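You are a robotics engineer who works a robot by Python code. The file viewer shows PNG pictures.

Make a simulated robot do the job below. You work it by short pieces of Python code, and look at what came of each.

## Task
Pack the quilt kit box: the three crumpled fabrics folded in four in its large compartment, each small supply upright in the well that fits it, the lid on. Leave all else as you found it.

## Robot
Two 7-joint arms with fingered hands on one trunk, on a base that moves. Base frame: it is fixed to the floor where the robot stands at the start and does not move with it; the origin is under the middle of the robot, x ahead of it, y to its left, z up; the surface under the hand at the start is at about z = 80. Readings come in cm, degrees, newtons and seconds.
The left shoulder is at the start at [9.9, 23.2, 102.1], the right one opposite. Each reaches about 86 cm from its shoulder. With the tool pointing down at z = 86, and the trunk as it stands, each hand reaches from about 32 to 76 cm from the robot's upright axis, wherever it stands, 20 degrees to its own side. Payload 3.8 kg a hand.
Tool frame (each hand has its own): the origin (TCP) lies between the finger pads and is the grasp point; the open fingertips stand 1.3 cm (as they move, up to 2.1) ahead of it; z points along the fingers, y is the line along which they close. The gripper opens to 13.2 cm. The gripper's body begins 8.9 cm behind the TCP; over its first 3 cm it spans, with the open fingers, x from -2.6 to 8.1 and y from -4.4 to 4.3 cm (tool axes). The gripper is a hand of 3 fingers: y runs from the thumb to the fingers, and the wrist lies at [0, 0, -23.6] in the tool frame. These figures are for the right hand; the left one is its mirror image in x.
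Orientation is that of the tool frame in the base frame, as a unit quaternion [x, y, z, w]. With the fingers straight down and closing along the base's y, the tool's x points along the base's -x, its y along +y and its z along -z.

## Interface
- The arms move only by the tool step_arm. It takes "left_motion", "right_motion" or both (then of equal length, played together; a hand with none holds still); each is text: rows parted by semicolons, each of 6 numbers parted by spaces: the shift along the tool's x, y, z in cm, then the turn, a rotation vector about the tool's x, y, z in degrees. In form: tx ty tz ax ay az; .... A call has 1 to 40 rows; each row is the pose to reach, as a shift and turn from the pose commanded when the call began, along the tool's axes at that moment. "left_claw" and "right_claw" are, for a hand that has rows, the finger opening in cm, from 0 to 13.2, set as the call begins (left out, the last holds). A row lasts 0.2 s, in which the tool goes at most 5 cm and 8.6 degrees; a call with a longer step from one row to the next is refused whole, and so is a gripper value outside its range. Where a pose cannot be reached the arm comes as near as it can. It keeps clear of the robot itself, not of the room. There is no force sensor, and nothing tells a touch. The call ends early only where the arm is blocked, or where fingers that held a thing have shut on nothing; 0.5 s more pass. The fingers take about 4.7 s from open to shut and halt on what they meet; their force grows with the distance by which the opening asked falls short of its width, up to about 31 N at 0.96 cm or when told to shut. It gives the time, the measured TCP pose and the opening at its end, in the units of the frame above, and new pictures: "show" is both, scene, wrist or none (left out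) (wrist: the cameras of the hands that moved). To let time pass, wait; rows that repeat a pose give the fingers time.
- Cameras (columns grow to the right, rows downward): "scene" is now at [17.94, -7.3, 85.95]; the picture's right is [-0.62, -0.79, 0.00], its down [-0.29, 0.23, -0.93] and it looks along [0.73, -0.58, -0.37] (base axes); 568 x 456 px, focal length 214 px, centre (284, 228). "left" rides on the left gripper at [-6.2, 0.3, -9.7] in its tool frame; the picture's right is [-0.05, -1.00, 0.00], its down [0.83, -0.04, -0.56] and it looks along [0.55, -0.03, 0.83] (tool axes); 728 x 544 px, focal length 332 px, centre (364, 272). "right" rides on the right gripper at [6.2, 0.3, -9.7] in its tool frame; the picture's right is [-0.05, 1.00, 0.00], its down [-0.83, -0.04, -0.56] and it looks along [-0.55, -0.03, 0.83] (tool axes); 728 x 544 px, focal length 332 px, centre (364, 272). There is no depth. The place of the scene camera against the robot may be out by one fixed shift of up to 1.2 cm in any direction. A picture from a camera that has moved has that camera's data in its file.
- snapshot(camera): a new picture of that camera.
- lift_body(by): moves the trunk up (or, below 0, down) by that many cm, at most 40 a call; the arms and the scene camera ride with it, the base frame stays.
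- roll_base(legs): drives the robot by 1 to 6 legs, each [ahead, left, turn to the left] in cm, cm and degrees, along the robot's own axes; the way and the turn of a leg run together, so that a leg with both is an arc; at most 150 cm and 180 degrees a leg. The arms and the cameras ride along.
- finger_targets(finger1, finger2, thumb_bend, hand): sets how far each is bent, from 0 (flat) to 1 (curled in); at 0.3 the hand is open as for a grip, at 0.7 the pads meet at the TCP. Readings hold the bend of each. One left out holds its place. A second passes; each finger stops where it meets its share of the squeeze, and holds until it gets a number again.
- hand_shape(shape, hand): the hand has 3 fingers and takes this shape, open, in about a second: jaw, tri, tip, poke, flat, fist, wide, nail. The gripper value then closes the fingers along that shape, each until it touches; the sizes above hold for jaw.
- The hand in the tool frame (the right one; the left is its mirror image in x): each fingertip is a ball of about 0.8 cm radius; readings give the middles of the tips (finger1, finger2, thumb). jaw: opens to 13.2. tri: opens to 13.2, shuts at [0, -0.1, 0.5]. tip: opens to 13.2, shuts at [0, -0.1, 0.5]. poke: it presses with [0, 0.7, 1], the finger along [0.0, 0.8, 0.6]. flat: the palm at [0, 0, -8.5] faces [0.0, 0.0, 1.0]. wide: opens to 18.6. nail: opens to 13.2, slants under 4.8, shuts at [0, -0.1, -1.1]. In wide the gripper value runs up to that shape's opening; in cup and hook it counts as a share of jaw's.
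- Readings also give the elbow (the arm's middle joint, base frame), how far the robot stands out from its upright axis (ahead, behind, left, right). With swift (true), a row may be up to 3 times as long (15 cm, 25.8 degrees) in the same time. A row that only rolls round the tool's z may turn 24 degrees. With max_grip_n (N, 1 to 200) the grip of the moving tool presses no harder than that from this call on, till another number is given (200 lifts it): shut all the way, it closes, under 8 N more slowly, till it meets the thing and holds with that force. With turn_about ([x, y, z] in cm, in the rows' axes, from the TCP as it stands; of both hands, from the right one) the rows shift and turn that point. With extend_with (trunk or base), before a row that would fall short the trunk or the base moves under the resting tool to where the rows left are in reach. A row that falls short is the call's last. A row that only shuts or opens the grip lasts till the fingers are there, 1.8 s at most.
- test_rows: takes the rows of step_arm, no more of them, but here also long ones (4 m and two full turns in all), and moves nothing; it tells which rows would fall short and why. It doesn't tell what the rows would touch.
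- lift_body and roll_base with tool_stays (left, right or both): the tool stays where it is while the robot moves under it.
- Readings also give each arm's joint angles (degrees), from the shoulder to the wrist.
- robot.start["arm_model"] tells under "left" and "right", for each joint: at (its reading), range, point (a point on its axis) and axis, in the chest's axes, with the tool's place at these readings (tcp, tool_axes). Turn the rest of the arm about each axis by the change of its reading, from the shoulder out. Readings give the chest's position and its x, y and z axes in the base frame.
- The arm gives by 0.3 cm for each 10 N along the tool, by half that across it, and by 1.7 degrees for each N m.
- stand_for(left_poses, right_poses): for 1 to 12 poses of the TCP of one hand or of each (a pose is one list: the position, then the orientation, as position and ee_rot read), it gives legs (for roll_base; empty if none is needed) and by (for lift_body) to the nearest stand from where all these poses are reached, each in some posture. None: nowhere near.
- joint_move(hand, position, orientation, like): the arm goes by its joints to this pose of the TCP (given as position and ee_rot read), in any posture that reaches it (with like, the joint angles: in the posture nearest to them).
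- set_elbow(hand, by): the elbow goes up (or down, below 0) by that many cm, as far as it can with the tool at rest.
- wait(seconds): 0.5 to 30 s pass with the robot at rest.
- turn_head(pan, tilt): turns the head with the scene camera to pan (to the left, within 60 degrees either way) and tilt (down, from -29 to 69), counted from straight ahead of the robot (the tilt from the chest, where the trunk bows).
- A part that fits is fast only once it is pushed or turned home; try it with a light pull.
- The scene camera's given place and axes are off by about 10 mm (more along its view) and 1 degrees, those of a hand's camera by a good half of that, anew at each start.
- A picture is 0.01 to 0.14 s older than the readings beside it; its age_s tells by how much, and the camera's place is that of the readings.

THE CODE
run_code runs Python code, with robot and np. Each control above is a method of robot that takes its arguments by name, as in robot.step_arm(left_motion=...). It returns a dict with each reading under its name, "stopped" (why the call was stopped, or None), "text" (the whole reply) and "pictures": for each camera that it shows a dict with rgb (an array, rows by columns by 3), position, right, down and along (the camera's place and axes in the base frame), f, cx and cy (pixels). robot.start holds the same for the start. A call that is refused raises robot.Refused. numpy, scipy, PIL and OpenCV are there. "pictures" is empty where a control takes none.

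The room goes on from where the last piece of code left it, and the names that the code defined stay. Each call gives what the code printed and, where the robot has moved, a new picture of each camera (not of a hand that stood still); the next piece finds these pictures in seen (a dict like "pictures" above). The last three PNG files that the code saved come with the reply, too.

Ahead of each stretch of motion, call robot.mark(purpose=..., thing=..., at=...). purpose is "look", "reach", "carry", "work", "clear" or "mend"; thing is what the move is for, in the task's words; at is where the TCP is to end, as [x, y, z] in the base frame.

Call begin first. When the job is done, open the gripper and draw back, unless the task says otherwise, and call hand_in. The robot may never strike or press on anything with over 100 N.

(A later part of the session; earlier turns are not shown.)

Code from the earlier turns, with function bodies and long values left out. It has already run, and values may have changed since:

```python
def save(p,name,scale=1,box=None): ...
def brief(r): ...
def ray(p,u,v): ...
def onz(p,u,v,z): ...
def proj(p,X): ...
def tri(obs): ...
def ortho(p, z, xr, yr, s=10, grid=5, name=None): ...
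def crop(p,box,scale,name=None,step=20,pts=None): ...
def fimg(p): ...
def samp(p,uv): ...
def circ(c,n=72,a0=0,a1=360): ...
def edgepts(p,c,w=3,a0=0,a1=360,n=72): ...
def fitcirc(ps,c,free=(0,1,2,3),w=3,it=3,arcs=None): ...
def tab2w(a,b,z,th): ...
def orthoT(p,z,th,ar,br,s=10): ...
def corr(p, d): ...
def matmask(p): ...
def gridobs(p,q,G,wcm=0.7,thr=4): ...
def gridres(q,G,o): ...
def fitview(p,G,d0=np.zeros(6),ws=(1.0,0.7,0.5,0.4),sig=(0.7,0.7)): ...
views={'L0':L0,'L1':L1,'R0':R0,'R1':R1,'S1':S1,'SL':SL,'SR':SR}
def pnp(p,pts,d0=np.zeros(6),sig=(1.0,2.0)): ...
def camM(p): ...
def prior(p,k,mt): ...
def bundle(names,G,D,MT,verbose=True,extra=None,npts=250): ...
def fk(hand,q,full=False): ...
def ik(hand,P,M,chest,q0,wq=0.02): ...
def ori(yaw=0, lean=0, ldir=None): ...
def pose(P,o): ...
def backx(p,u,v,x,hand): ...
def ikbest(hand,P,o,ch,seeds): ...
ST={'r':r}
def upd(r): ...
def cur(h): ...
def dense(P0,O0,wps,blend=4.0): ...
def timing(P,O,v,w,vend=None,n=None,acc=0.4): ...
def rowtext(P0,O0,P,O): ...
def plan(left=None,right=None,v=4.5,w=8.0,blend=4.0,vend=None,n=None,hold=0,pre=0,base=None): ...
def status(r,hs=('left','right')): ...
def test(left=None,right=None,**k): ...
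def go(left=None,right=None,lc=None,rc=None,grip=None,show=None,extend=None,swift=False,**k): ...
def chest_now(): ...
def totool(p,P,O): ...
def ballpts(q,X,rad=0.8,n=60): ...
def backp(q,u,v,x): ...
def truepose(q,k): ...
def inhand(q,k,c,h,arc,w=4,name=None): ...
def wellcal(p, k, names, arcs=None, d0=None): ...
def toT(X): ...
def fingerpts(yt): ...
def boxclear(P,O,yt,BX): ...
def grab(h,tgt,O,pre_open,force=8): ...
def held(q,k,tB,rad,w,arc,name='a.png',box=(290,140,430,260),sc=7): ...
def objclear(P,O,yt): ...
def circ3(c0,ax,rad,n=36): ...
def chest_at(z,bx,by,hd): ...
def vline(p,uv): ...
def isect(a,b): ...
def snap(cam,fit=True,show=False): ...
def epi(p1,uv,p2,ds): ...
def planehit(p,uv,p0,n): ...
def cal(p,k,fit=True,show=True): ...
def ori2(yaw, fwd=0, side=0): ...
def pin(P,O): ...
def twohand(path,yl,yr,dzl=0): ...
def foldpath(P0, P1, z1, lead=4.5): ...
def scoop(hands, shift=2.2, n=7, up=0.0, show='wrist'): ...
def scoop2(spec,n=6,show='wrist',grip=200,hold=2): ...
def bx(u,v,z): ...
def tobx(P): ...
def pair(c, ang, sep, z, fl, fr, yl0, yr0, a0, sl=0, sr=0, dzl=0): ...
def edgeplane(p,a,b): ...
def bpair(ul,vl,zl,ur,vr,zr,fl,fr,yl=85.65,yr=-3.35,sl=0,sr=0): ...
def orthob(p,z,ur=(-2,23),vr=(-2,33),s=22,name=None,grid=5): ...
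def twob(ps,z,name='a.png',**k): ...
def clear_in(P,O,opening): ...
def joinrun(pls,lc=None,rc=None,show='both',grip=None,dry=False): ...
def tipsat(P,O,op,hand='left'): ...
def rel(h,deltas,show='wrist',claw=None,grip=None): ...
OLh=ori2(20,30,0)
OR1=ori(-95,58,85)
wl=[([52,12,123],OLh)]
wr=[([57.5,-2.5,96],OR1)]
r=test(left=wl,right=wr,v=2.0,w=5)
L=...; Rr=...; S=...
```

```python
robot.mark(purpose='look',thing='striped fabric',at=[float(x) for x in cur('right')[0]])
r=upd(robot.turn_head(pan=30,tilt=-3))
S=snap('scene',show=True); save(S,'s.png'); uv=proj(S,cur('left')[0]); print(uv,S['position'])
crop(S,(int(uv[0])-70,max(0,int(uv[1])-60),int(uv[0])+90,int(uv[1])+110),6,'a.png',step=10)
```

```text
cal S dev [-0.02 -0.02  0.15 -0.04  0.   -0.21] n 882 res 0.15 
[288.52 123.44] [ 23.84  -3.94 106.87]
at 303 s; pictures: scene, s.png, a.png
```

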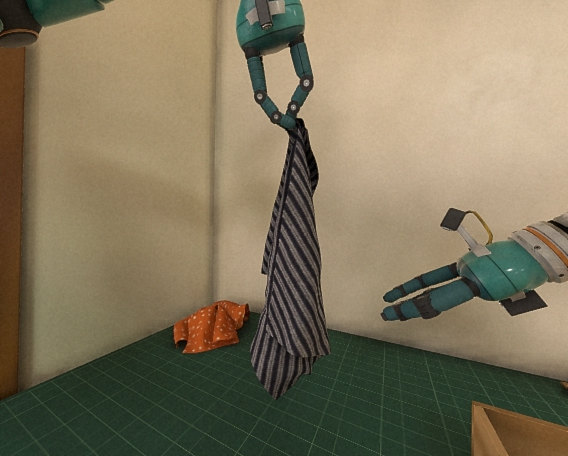

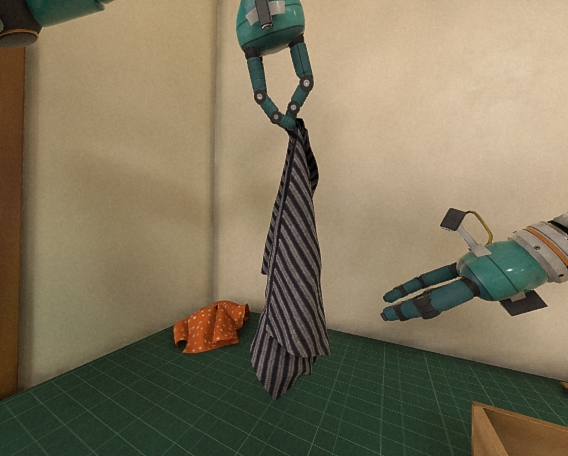

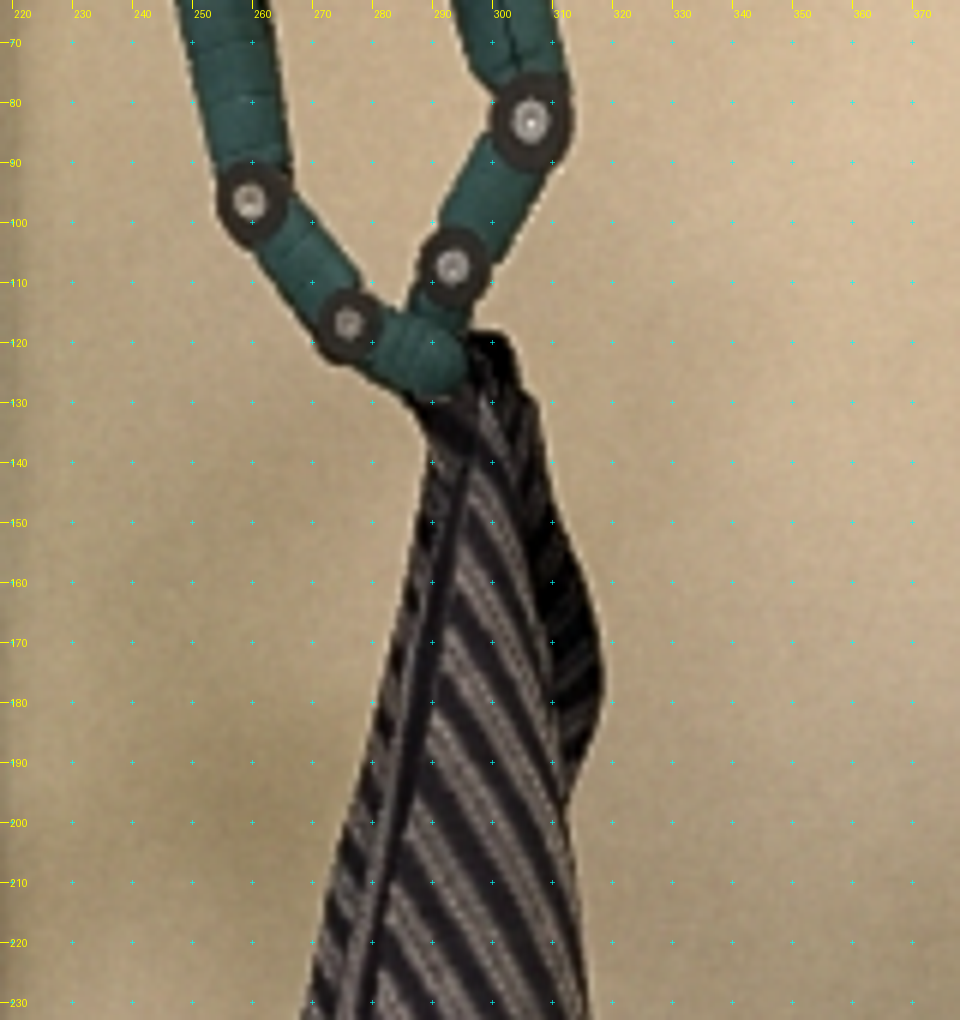

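```python
for z,f in ((131,38),(134,42),(136,46)):
    print(z,f); test(left=[([52,13,z],ori2(20,f,0))],v=3)
test(right=[([51.5,13,96],ori(-95,88,85))],v=3)
ch=chest_now()
print(ik('right',[51.5,13,96],ori(-95,88,85).as_matrix(),ch,np.array(ST['r']['right_joint angles'])))
print(ik('left',[52,13,134],ori2(20,42,0).as_matrix(),ch,np.array(ST['r']['left_joint angles'])))
```

```text
131 38
5 rows: every row is in reach
left fingertips at the last pose, as now bent (base frame): [[53.1, 13.8, 131.2], [51.4, 12.5, 130.0], [51.9, 13.2, 130.9]]
134 42
6 rows: every row is in reach
left fingertips at the last pose, as now bent (base frame): [[53.0, 13.8, 134.2], [51.5, 12.5, 132.9], [51.9, 13.2, 133.9]]
136 46
6 rows: every row is in reach
left fingertips at the last pose, as now bent (base frame): [[53.0, 13.8, 136.3], [51.5, 12.5, 134.9], [51.9, 13.1, 135.9]]
8 rows: every row is in reach
right fingertips at the last pose, as now bent (base frame): [[53.8, 13.5, 97.3], [53.8, 13.3, 94.9], [49.3, 13.7, 96.1]]
(array([ 66.34,  18.18, -50.59,  81.59, 115.57, -24.19,  23.91]), np.float64(0.0010398643195395072), array([[  6.04, -27.94, 113.91],
       [  8.2 , -34.47, 114.47],
       [ 15.59, -35.73, 108.36],
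       [ 33.86, -35.99,  94.78],
       [ 40.26, -28.37,  94.11],
       [ 49.44, -10.54,  96.83],
       [ 49.92,  -5.05,  96.64]]))
(array([138.12,  78.45, -64.44,  99.24, -86.26, 100.1 , -17.55]), np.float64(0.00017873496209719756), array([[  5.84,   6.84, 113.91],
       [  8.12,  12.7 , 116.75],
       [ 12.76,  19.81, 121.39],
       [ 24.8 ,  34.4 , 134.04],
       [ 29.54,  28.79, 140.8 ],
       [ 36.19,  13.  , 151.56],
       [ 39.87,  13.  , 147.47]]))
at 303 s; pictures: scene
```

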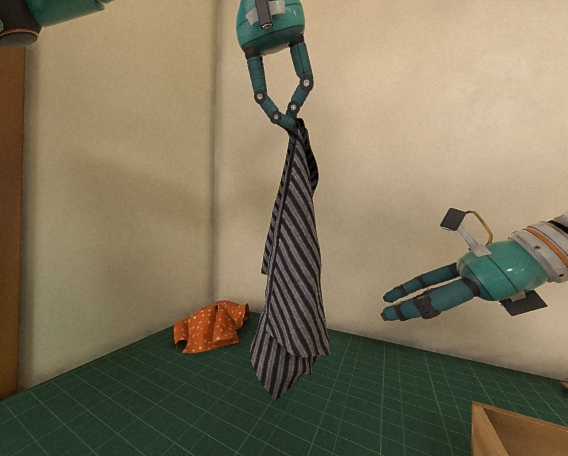

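```python
OLh=ori2(20,46,0); OR1=ori(-97,76,83)
wl=[([52.5,12,138],OLh)]; wr=[([50.5,1.0,101.5],OR1)]
print(ik('right',[51.5,12,99.5],OR1.as_matrix(),ch,np.array(ST['r']['right_joint angles'])))
r=test(left=wl,right=wr,v=2.2,w=5)
if 'every row' in r['text']:
    robot.mark(purpose='reach',thing='striped fabric',at=[50.5,1.0,101.5])
    go(left=wl,right=wr,v=2.2,w=5,vend=0.8,show='both'); print(ST['r']['left_fingertips'])
    S=snap('scene'); Rr=snap('right',fit=False); crop(S,(220,170,420,350),5.5,'a.png',step=10); crop(Rr,(200,0,500,300),3.5,'b.png',step=20)
```

```text
(array([ 88.33,  31.7 , -71.53,  91.53, 100.01, -12.66,  65.21]), np.float64(0.0023557222312344758), array([[  6.04, -27.94, 113.91],
       [  8.58, -34.24, 115.11],
       [ 17.67, -36.58, 112.79],
       [ 39.59, -39.18, 107.2 ],
       [ 44.41, -30.52, 106.08],
       [ 48.71, -10.77, 105.22],
       [ 49.36,  -5.46, 103.89]]))
9 rows: every row is in reach
left fingertips at the last pose, as now bent (base frame): [[53.5, 12.8, 138.3], [52.0, 11.5, 136.9], [52.4, 12.1, 137.9]]
right fingertips at the last pose, as now bent (base frame): [[52.8, 1.6, 102.5], [52.7, 0.9, 100.2], [48.3, 1.8, 101.4]]
t 304.8 stopped: None base [2.35, -10.43, 0.3] chest [4.04, -10.59, 114.47]
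  left [52.38, 11.96, 138.06] [-0.156, 0.906, -0.066, 0.387] open 0.0 q [142.0, 75.2, -64.3, 94.5, -89.2, 101.1, -19.5] elb [25.11, 32.82, 135.58]
  right [50.53, 0.97, 101.53] [0.587, 0.522, 0.463, -0.411] open 2.65 q [78.9, 48.5, -61.9, 106.2, 109.5, -19.2, 54.8] elb [35.99, -49.31, 106.59]
    left rows 8 err [-0.12 -0.04  0.06] deg 0.55
    right rows 8 err [ 0.03 -0.03  0.03] deg 0.55
[[-1.14, 0.49, 0.61], [1.19, -0.24, 0.42], [0.08, 0.24, 0.13]]
at 305 s; pictures: scene, right, left, a.png, b.png
```

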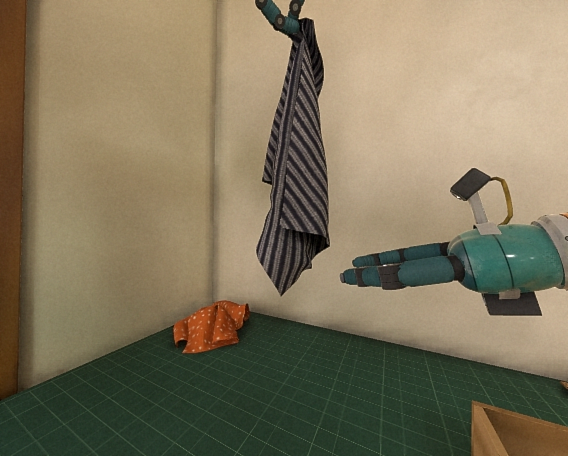

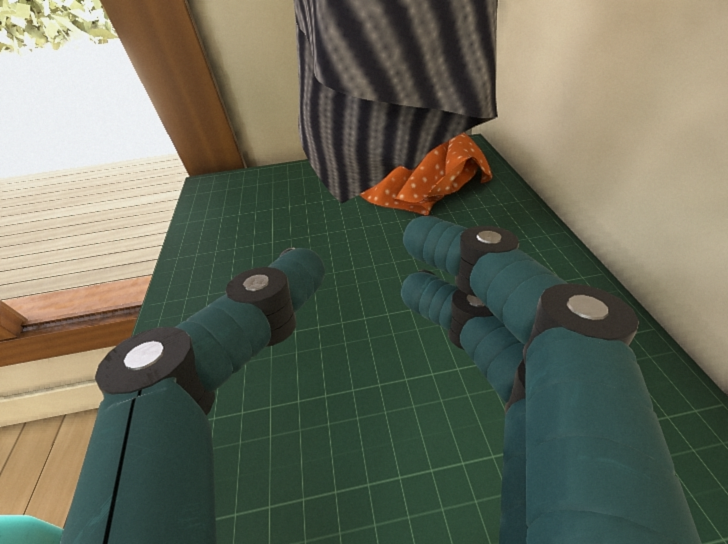

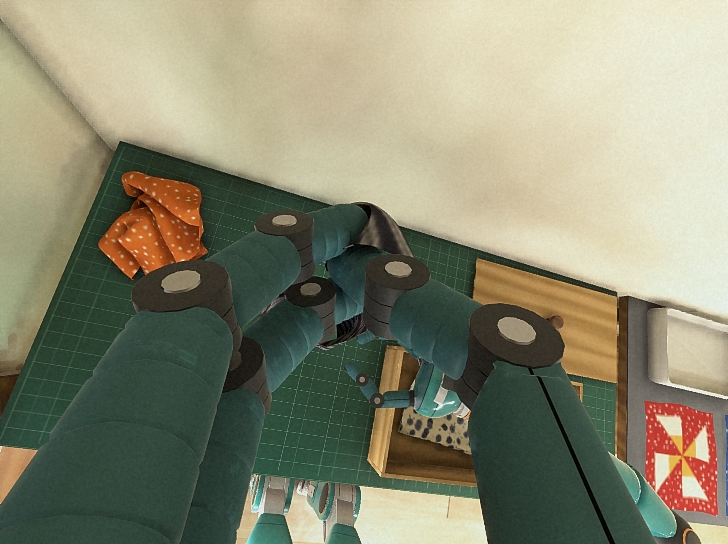

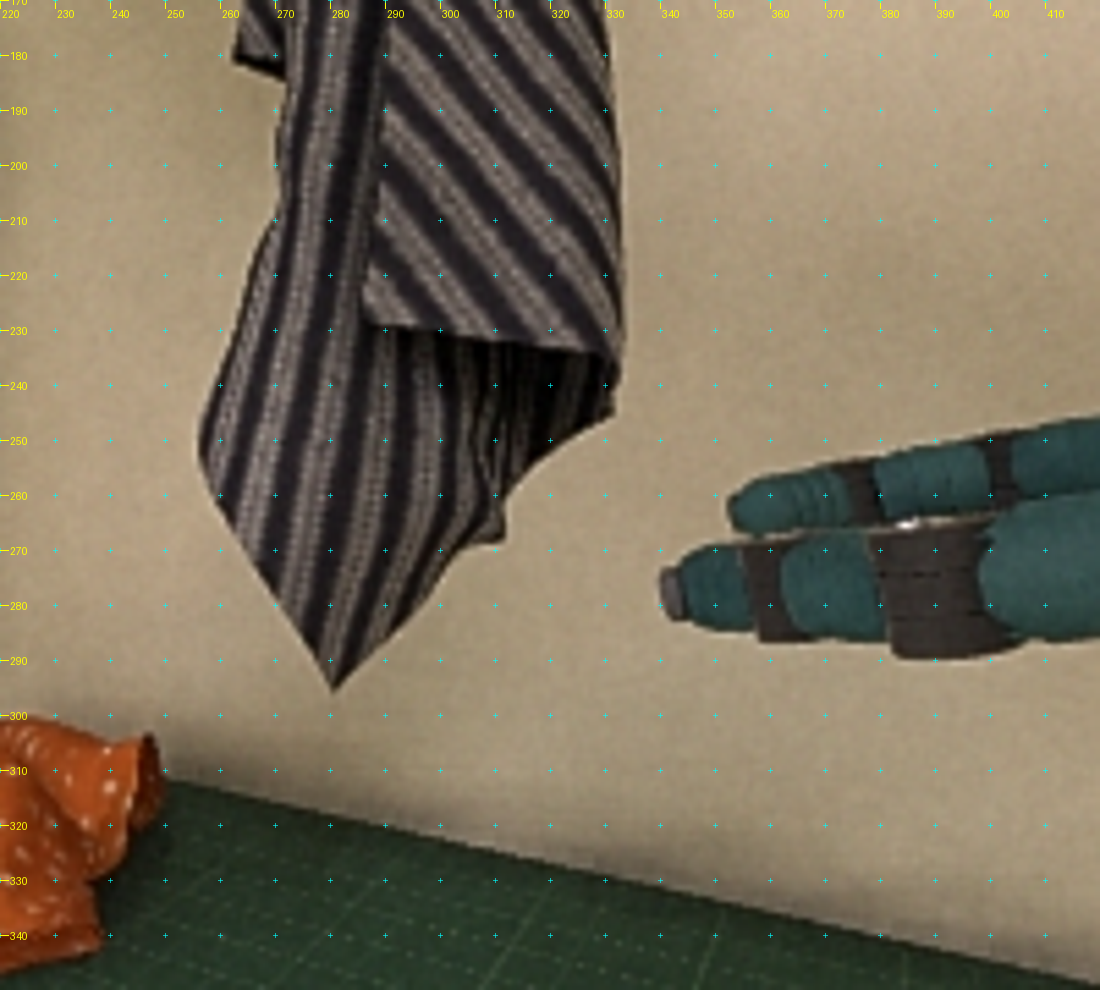

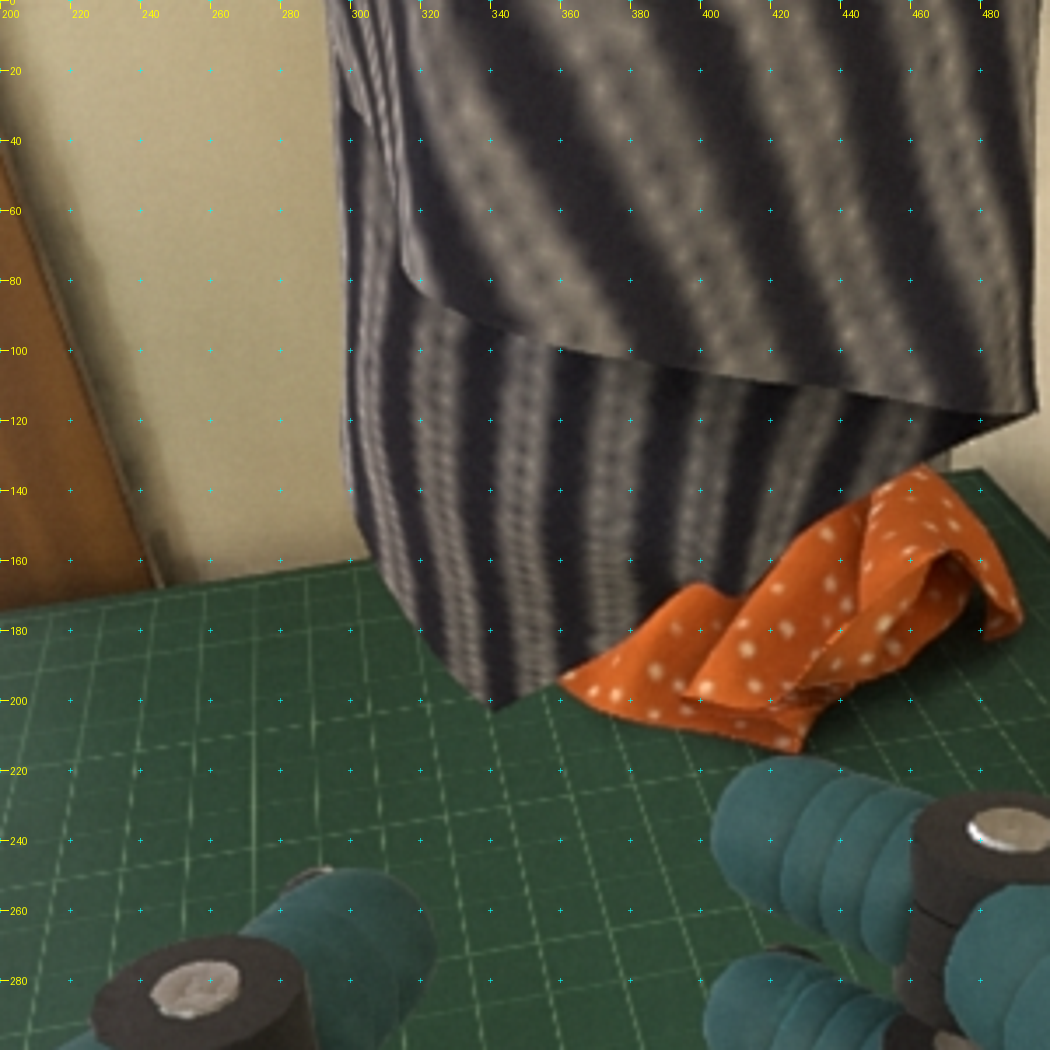

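```python
c3,res=tri([(S,280.5,295.5),(Rr,342,203)]); print(c3,res)
def edge3d(pa,a1,a2,pb,b_pts):
    o,n=edgeplane(pa,a1,a2); return np.array([planehit(pb,uv,o,n) for uv in b_pts])
print('e4',edge3d(Rr,(342,203),(385,180),S,[(281,295),(290,286),(302,272)]))
print('e3',edge3d(Rr,(342,203),(303,152),S,[(280,295),(270,277),(259,259)]))
print(tri([(S,311,268),(Rr,412,171)]),tri([(S,331,245),(Rr,497,117)]),tri([(S,286,228),(Rr,303,33)]))
print(truepose(Rr,'R')[0]-cur('right')[0])
```

```text
[50.28 11.79 97.01] [array([1.1, 1.9]), array([-0.8, -4.7])]
e4 [[52.19 13.04 96.66]
 [53.46 12.17 97.89]
 [56.13 11.38 99.74]]
e3 [[ 49.87  11.81  97.47]
 [ 48.24  12.47 100.24]
 [ 46.68  13.22 102.82]]
(array([ 54.14,   8.76, 100.7 ]), [array([1. , 1.8]), array([-0.7, -6. ])]) (array([ 57.06,   6.64, 104.12]), [array([0.9, 1.9]), array([-0.2, -8.6])]) (array([ 49.41,  10.65, 106.72]), [array([0.4, 2. ]), array([-1.9, -8. ])])
[ 0.2  -0.34 -0.04]
at 305 s; pictures: none, as the robot has not moved
```

```python
OR1=ori(-52,78,128); dA=OR1.apply([0,0,1]); print(dA)
tgt=np.array([46.4,10.4,99.1])
wl=[([48.4,11,138],OLh)]; wr=[(tgt-dA*7.5,OR1)]
print(ik('right',tgt,OR1.as_matrix(),ch,np.array(ST['r']['right_joint angles'])))
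r=test(left=wl,right=wr,v=2.0,w=6)
if 'every row' in r['text']:
    robot.mark(purpose='reach',thing='striped fabric',at=[float(x) for x in wr[0][0]])
    go(left=wl,right=wr,v=2.0,w=6,vend=0.8,rc=3.2,show='both'); print(ST['r']['left_fingertips'])
    S=snap('scene'); Rr=snap('right',fit=False); crop(S,(200,180,400,350),5.5,'a.png',step=10); crop(Rr,(220,20,520,320),3.5,'b.png',step=20)
```

```text
[-0.6   0.77 -0.21]
(array([ 87.55,  10.04, -49.02,  45.87, 134.25, -81.62,   4.1 ]), np.float64(0.004161953668990401), array([[  6.04, -27.94, 113.91],
       [  8.57, -34.25, 115.09],
       [ 17.5 , -33.17, 111.55],
       [ 38.51, -27.96, 104.48],
       [ 46.85, -22.63, 103.23],
       [ 60.63,  -7.83, 104.02],
       [ 57.32,  -3.58, 102.87]]))
10 rows: every row is in reach
left fingertips at the last pose, as now bent (base frame): [[49.5, 11.9, 138.2], [48.0, 10.4, 136.9], [48.4, 11.2, 137.9]]
right fingertips at the last pose, as now bent (base frame): [[52.2, 6.7, 101.7], [52.5, 6.2, 99.4], [48.8, 3.6, 100.5]]
t 309.4 stopped: None base [2.34, -10.42, 0.3] chest [4.04, -10.55, 114.47]
  left [48.41, 11.05, 137.95] [-0.159, 0.907, -0.067, 0.384] open 0.0 q [143.8, 76.7, -62.0, 100.4, -85.6, 104.4, -13.9] elb [24.09, 33.31, 135.9]
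  right [50.84, 4.66, 100.67] [0.341, 0.697, 0.276, -0.567] open 3.0 q [90.9, 12.9, -46.4, 35.4, 135.8, -92.2, 0.3] elb [39.4, -29.0, 106.68]
    left rows 9 err [ 0.01  0.05 -0.05] deg 0.17
    right rows 9 err [-0.08  0.04  0.01] deg 0.24
[[-1.14, 0.49, 0.61], [1.19, -0.24, 0.42], [0.08, 0.24, 0.13]]
at 310 s; pictures: scene, right, left, a.png, b.png
```

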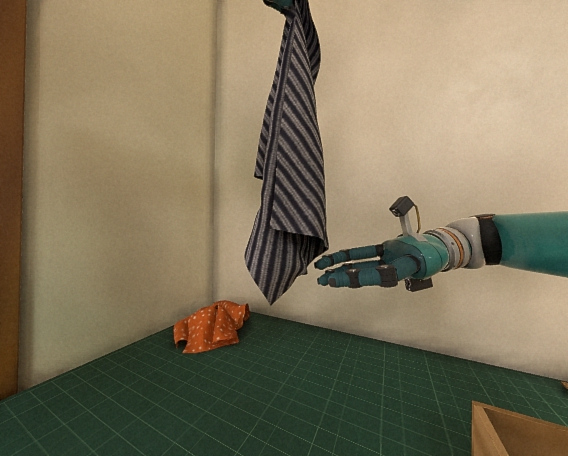

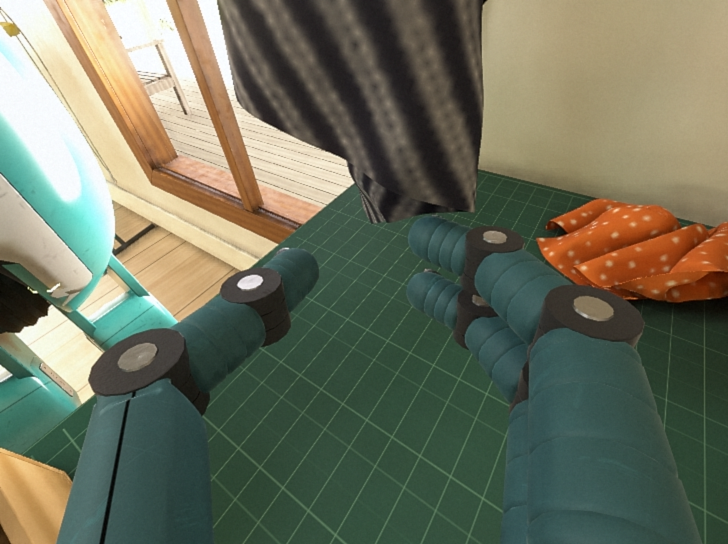

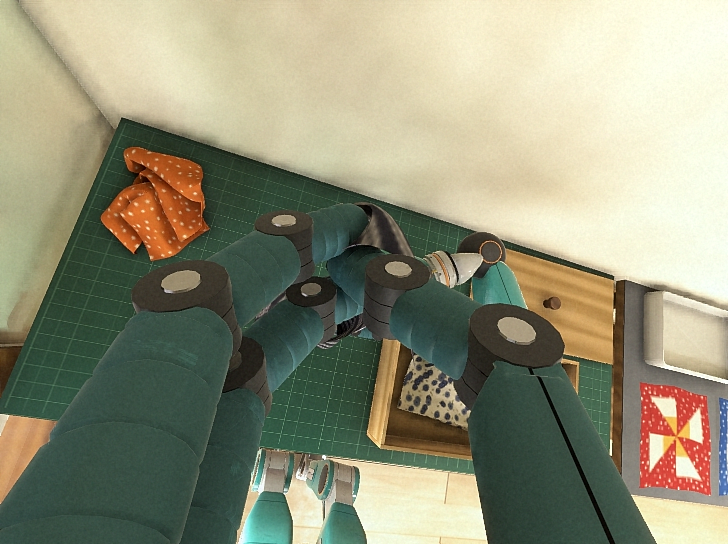

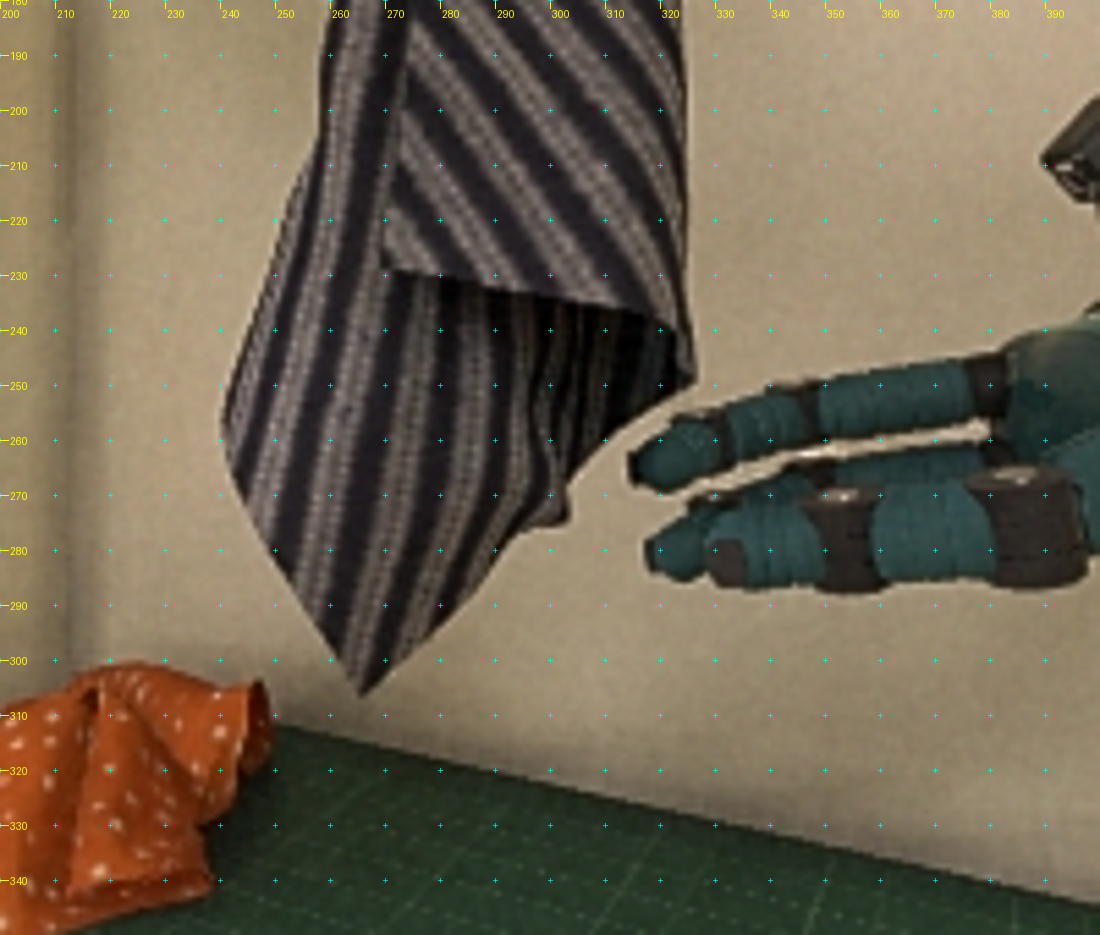

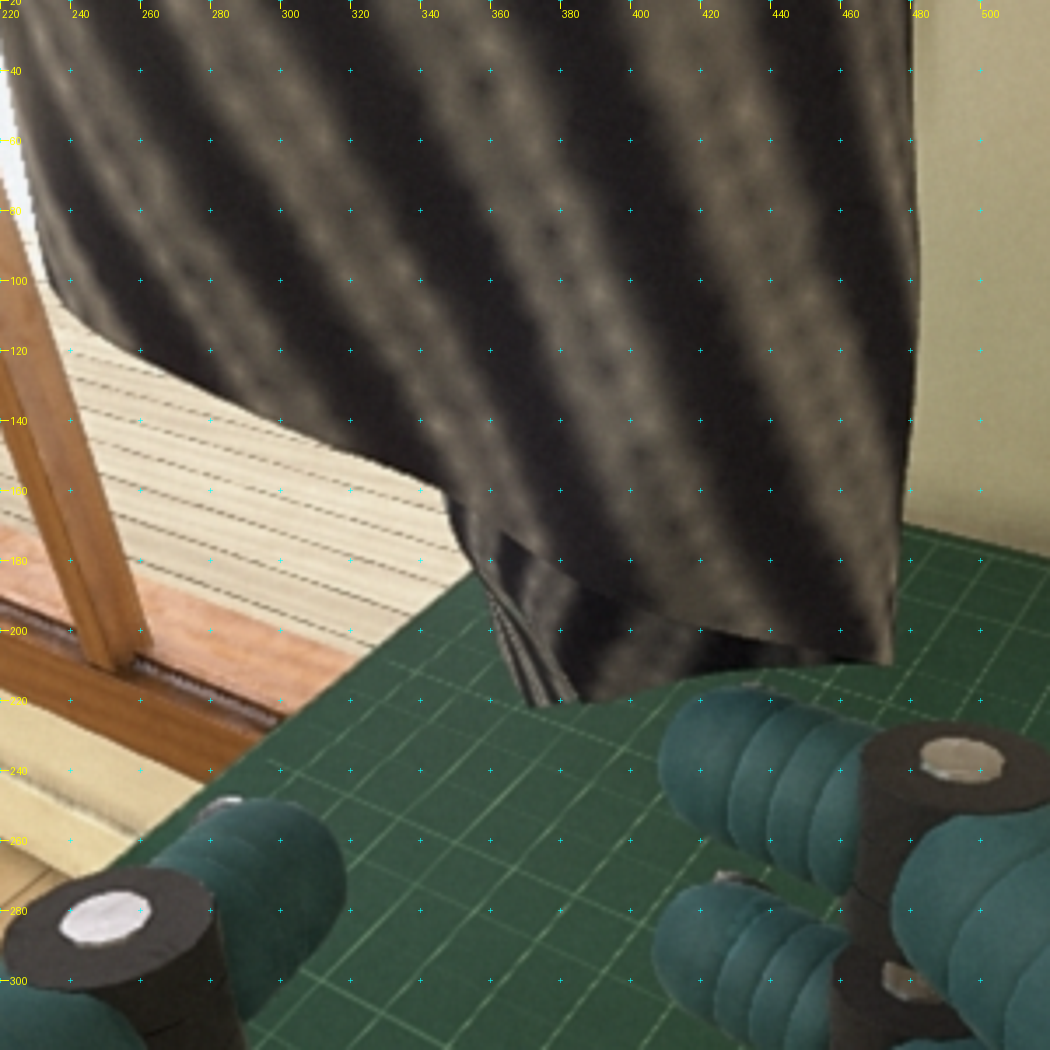

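```python
def onray(pa,uva,pb,uvb):
    X,res=tri([(pa,*uva),(pb,*uvb)]); o,d=ray(pa,*uva); return o+d*((X-o)@d),res
Pt_,Ot_=truepose(Rr,'R')
def totool(X): return Ot_.inv().apply(X-Pt_)
pts={}
for nm,a,b in (('tip',(371,222),(265.5,306)),('fold',(390,221),(303,275)),('far',(475,210),(326,249)),('e3',(348,165),(240,258))):
    X,res=onray(Rr,a,S,b); pts[nm]=X; print(nm,X,totool(X),res)
print(Pt_,cur('right')[0])
```

```text
tip [46.29 11.27 96.51] [-2.25  0.18  9.08] [array([ 1.5, -5.6]), array([1.6, 2.3])]
fold [ 50.     7.9  100.27] [0.38 1.04 3.46] [array([ 1.9, -6.9]), array([1.3, 1.8])]
far [ 53.99   6.11 103.44] [ 2.68  3.09 -0.99] [array([  3.8, -13.1]), array([1.3, 2. ])]
e3 [44.38 11.77 99.47] [ 0.96 -1.03  9.98] [array([  1.1, -41. ]), array([ 8.3, 16.1])]
[ 51.29   4.53 100.63] [ 50.84   4.66 100.67]
at 310 s; pictures: none, as the robot has not moved
```

```python
P0,O0=cur('right'); tg=P0+O0.apply([0.2,0.1,8.4])
robot.mark(purpose='reach',thing='striped fabric',at=[float(x) for x in tg])
go(right=[(P0+O0.apply([-0.5,0.1,4.5]),O0),(tg,O0)],v=1.6,blend=2,vend=0.7,show='both')
S=snap('scene'); crop(S,(210,220,370,340),6.5,'a.png',step=10)
```

```text
t 311.8 stopped: None base [2.35, -10.42, 0.3] chest [4.01, -10.55, 114.52]
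  right [45.96, 11.29, 99.1] [0.343, 0.697, 0.276, -0.565] open 3.0 q [87.7, 9.5, -50.0, 46.3, 134.8, -80.0, 4.4] elb [38.41, -27.59, 104.5]
    right rows 7 err [ 0.13  0.05 -0.05] deg 0.32
at 312 s; pictures: scene, right, a.png
```

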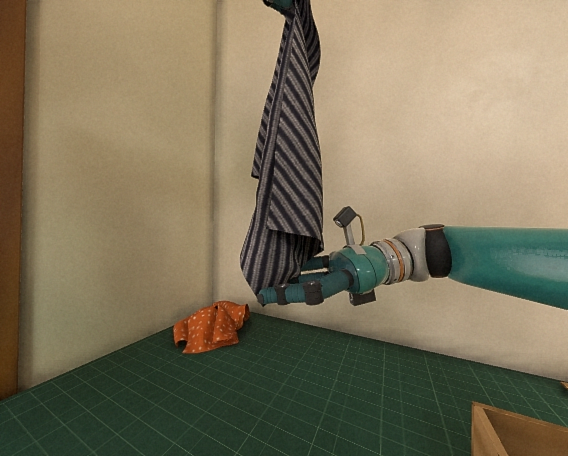

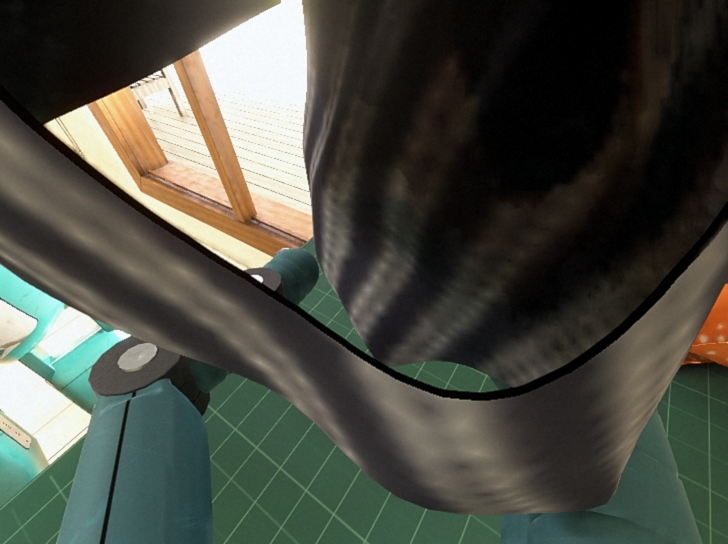

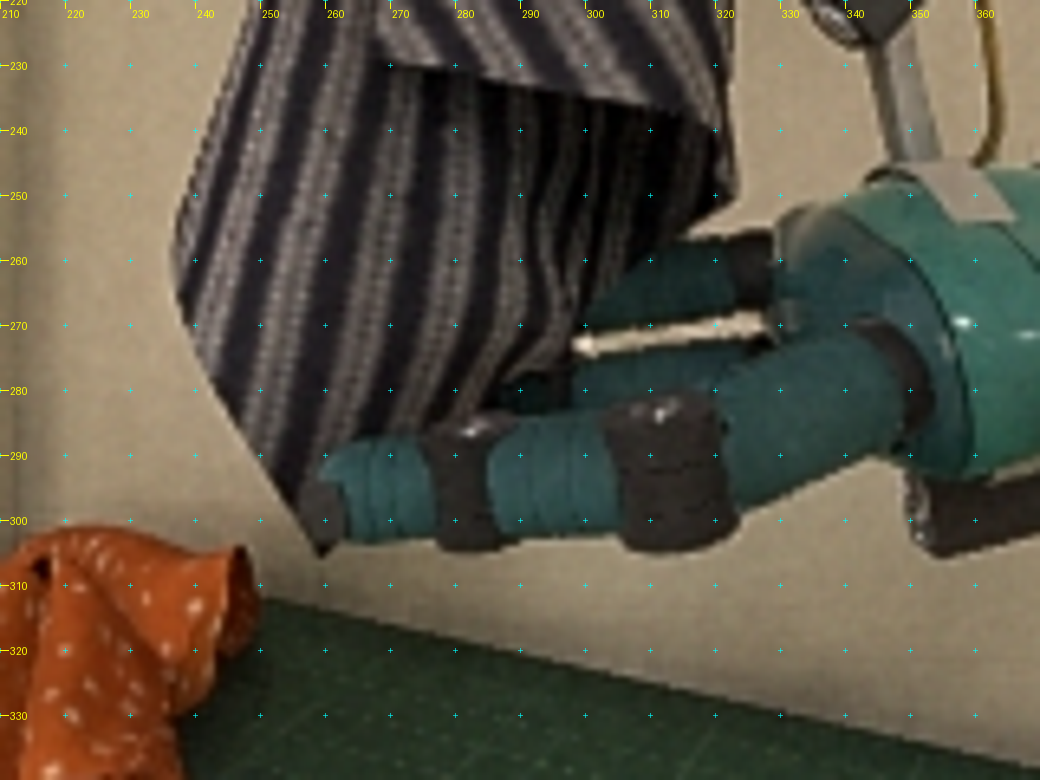

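```python
P0,O0=cur('right'); r=ST['r']
offr=np.array([0.35,-0.1,0.0])
T=P0+offr+O0.apply(np.array(r['right_fingertips'])); print(proj(S,T))
print('closed',proj(S,P0+offr+O0.apply(np.array([[1.2,0.5,0.47],[-1.2,0.5,0.47],[0,-0.6,0.45]]))))
```

```text
[[262.43 278.21]
 [266.28 295.51]
 [266.71 298.25]]
closed [[264.01 281.33]
 [267.66 299.56]
 [266.39 292.94]]
at 312 s; pictures: none, as the robot has not moved
```

```python
r=upd(robot.step_arm(right_motion='0.2 0 0.3 0 0 0; 0.4 0 0.55 0 0 0; 0.4 0 0.55 0 0 0; 0.4 0 0.55 0 0 0; 0.4 0 0.55 0 0 0; 0.4 0 0.55 0 0 0; 0.4 0 0.55 0 0 0; 0.4 0 0.55 0 0 0',right_claw=0,max_grip_n=200,show='both')); status(r,['right']); print(r['right_fingertips'])
S=snap('scene'); crop(S,(210,220,370,340),6.5,'a.png',step=10)
```

```text
t 314.9 stopped: None base [2.35, -10.42, 0.3] chest [4.01, -10.57, 114.52]
  right [45.56, 11.72, 99.36] [0.343, 0.697, 0.277, -0.566] open 0.0 q [87.7, 9.4, -49.9, 47.4, 134.5, -79.1, 5.2] elb [38.41, -27.59, 104.5]
[[1.19, 0.72, 0.64], [-1.2, -0.12, 0.2], [0.03, -0.42, 0.44]]
at 315 s; pictures: scene, right, a.png
```

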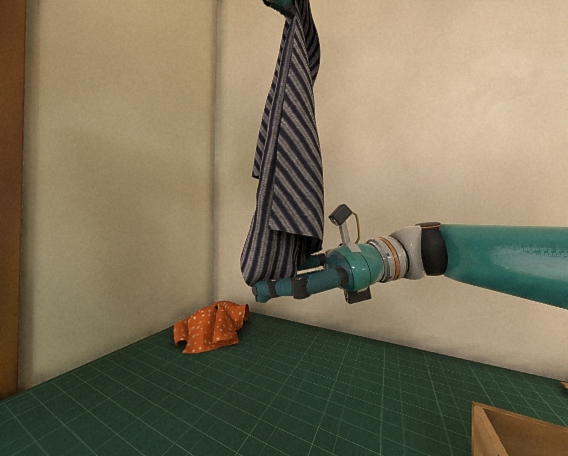

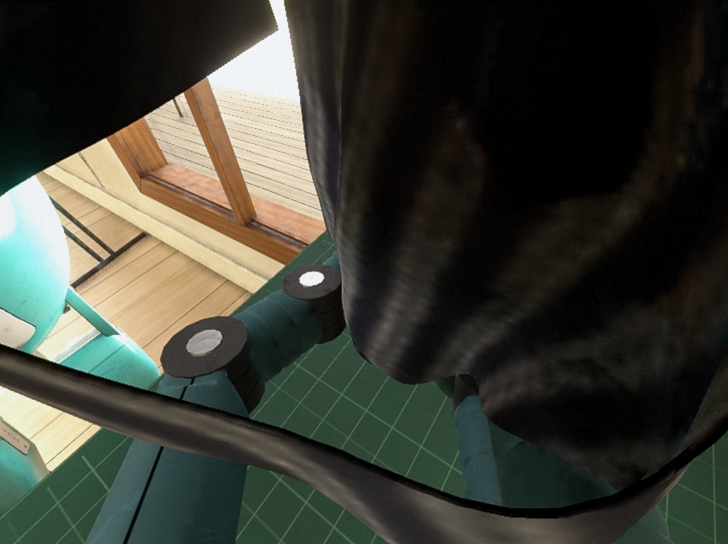

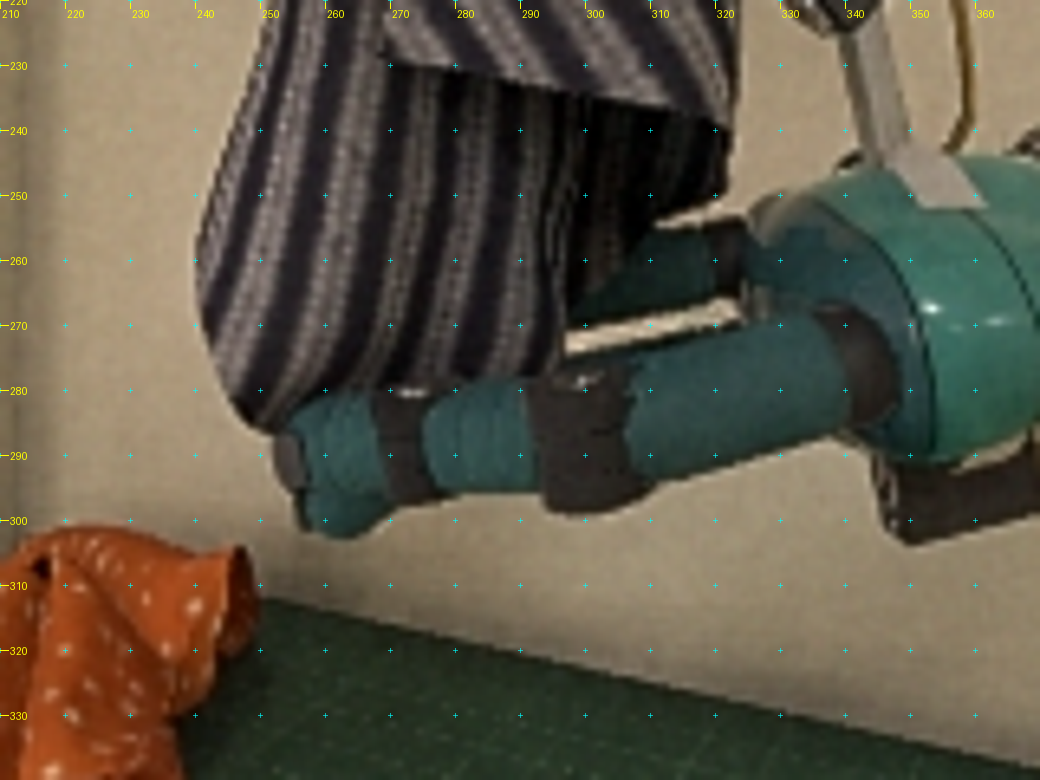

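```python
wl=[([48.5,19,130],ori2(20,40,0)),([48.5,26,116],ori2(20,25,-5))]
wr=[([47,5,103],ori(-62,60,112)),([48.5,-1,114],ori2(-80,22,25))]
r=test(left=wl,right=wr,v=2.8,w=7)
if 'every row' in r['text']:
    robot.mark(purpose='work',thing='striped fabric',at=[48.5,-1,114])
    go(left=wl,right=wr,v=2.8,w=7,vend=1.2,show='both'); print(ST['r']['left_fingertips'],ST['r']['right_fingertips'])
```

```text
13 rows: every row is in reach
left fingertips at the last pose, as now bent (base frame): [[49.6, 26.7, 115.7], [47.7, 25.2, 115.2], [48.5, 26.0, 115.8]]
right fingertips at the last pose, as now bent (base frame): [[49.0, 0.4, 114.2], [48.8, -1.9, 113.3], [48.3, -0.8, 113.5]]
t 318.8 stopped: None base [2.35, -10.42, 0.3] chest [4.0, -10.57, 114.55]
  left [48.53, 25.82, 115.92] [-0.173, 0.959, -0.083, 0.206] open 0.0 q [113.9, 104.7, -67.3, 111.5, -73.8, 85.1, -33.3] elb [14.9, 42.81, 126.59]
  right [48.47, -0.93, 113.98] [0.615, 0.734, 0.287, 0.008] open 0.0 q [126.2, 44.8, -70.9, 104.5, 93.1, -70.4, 83.0] elb [37.3, -40.21, 129.82]
    left rows 12 err [ 0.03 -0.18 -0.08] deg 0.55
    right rows 12 err [-0.03  0.07 -0.02] deg 0.18
[[-1.18, 0.52, 0.58], [1.19, -0.24, 0.42], [0.02, 0.24, 0.06]] [[1.23, 0.67, 0.73], [-1.18, -0.36, 0.23], [0.03, -0.42, 0.44]]
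at 319 s; pictures: scene, right, left
```

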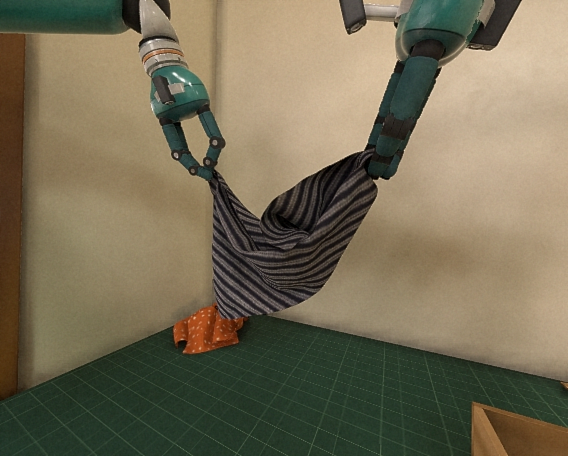

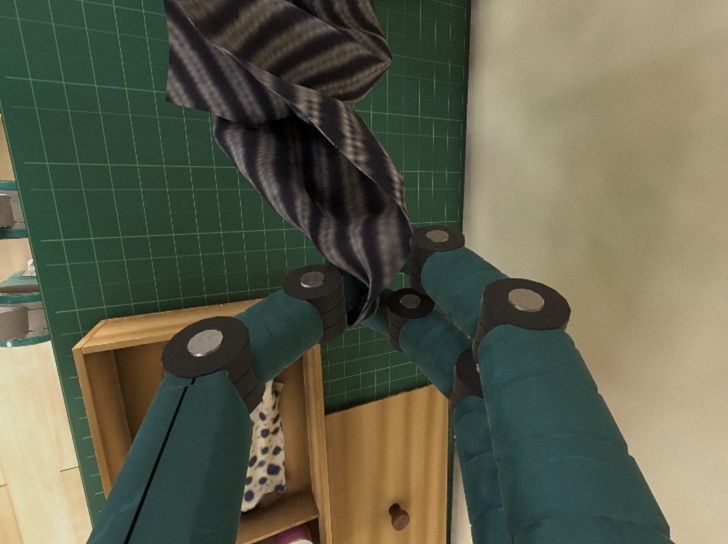

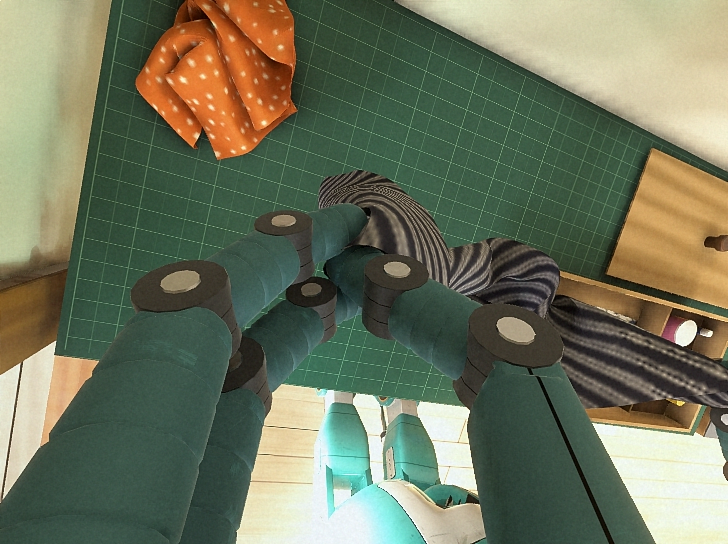

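```python
ORh=ori2(-84,28,14)
wl=[([49,23,104],ori2(25,15,-12)),([49,18,96],ori2(30,10,-22))]
wr=[([50,1,122],ORh)]
r=test(left=wl,right=wr,v=2.8,w=7)
if 'every row' in r['text']:
    robot.mark(purpose='work',thing='striped fabric',at=[50,1,122])
    go(left=wl,right=wr,v=2.8,w=7,vend=1.2)
    robot.mark(purpose='clear',thing='striped fabric',at=[46,21,100])
    go(left=[([46,21,100],ori2(45,10,-28))],lc=3.0,v=1.3,w=4,pre=3,show='both'); print(ST['r']['left_fingertips'],ST['r']['right_fingertips'])
```

```text
10 rows: every row is in reach
left fingertips at the last pose, as now bent (base frame): [[49.9, 18.9, 95.2], [48.1, 17.2, 95.8], [48.9, 18.2, 95.8]]
right fingertips at the last pose, as now bent (base frame): [[50.8, 2.3, 122.0], [50.0, -0.2, 121.5], [49.9, 1.1, 121.5]]
t 322.1 stopped: None base [2.35, -10.42, 0.3] chest [4.01, -10.57, 114.54]
  left [49.02, 18.06, 95.99] [-0.25, 0.945, -0.208, 0.035] open 0.0 q [97.8, 96.0, -83.8, 112.9, -65.9, 57.4, -28.3] elb [19.9, 42.3, 123.01]
  right [50.08, 1.0, 122.03] [0.645, 0.715, 0.252, 0.098] open 0.0 q [139.1, 35.1, -72.3, 85.8, 96.9, -84.0, 79.7] elb [34.89, -33.29, 135.3]
    left rows 9 err [ 0.02  0.06 -0.01] deg 0.4
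    right rows 9 err [0.08 0.   0.03] deg 0.16
t 326.5 stopped: None base [2.35, -10.42, 0.3] chest [4.0, -10.57, 114.54]
  left [45.99, 20.96, 100.04] [-0.372, 0.893, -0.252, -0.011] open 3.04 q [97.8, 105.7, -81.8, 113.8, -54.3, 60.5, -23.1] elb [14.79, 43.51, 124.3]
    left rows 10 err [-0.01 -0.04  0.04] deg 0.58
[[-1.18, 2.34, 0.5], [1.18, 2.27, 0.49], [-0.04, -2.43, 0.38]] [[1.23, 0.67, 0.73], [-1.18, -0.36, 0.23], [0.03, -0.42, 0.44]]
at 327 s; pictures: scene, right, left
```

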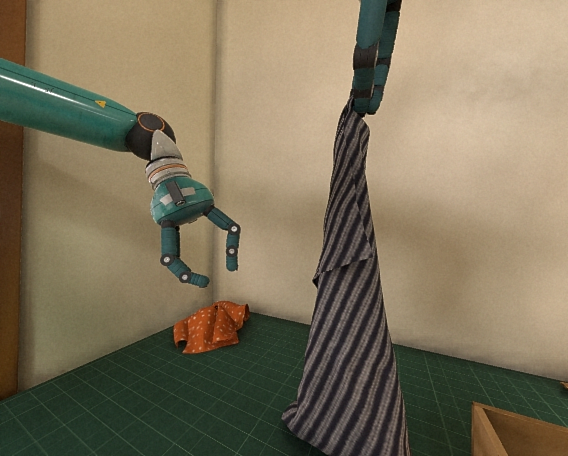

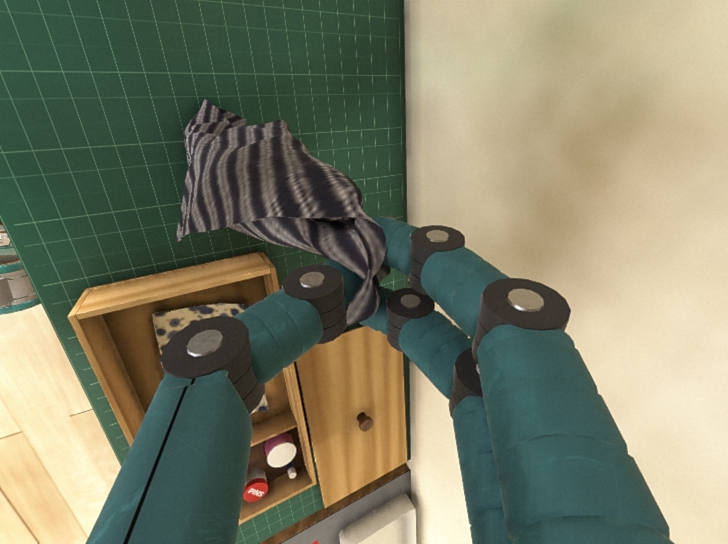

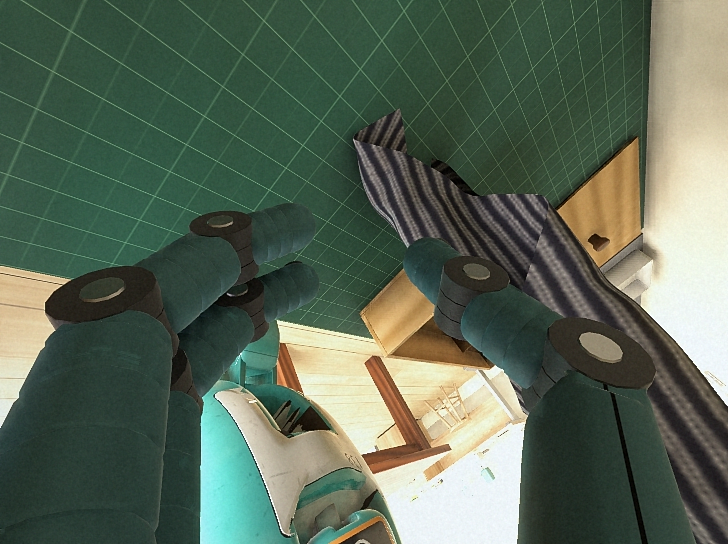

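```python
S=snap('scene'); Rr=snap('right',fit=False); L=snap('left',fit=False)
crop(S,(270,90,430,456),3.2,'a.png',step=20); crop(Rr,(160,80,420,340),4,'b.png',step=20); crop(L,(340,90,728,544),2.4,'c.png',step=20)
print(tri([(S,373,255),(Rr,178,239)]))
print(tri([(S,313,280),(Rr,190,122),(L,545,197)]))
```

```text
(array([ 44.24,  -1.21, 104.73]), [array([-0.1,  0. ]), array([0.1, 0.1])])
(array([50.81,  8.09, 98.41]), [array([-6.4, 11.4]), array([ 52.5, -11.8]), array([-28.1,  65.5])])
at 327 s; pictures: a.png, b.png, c.png
```

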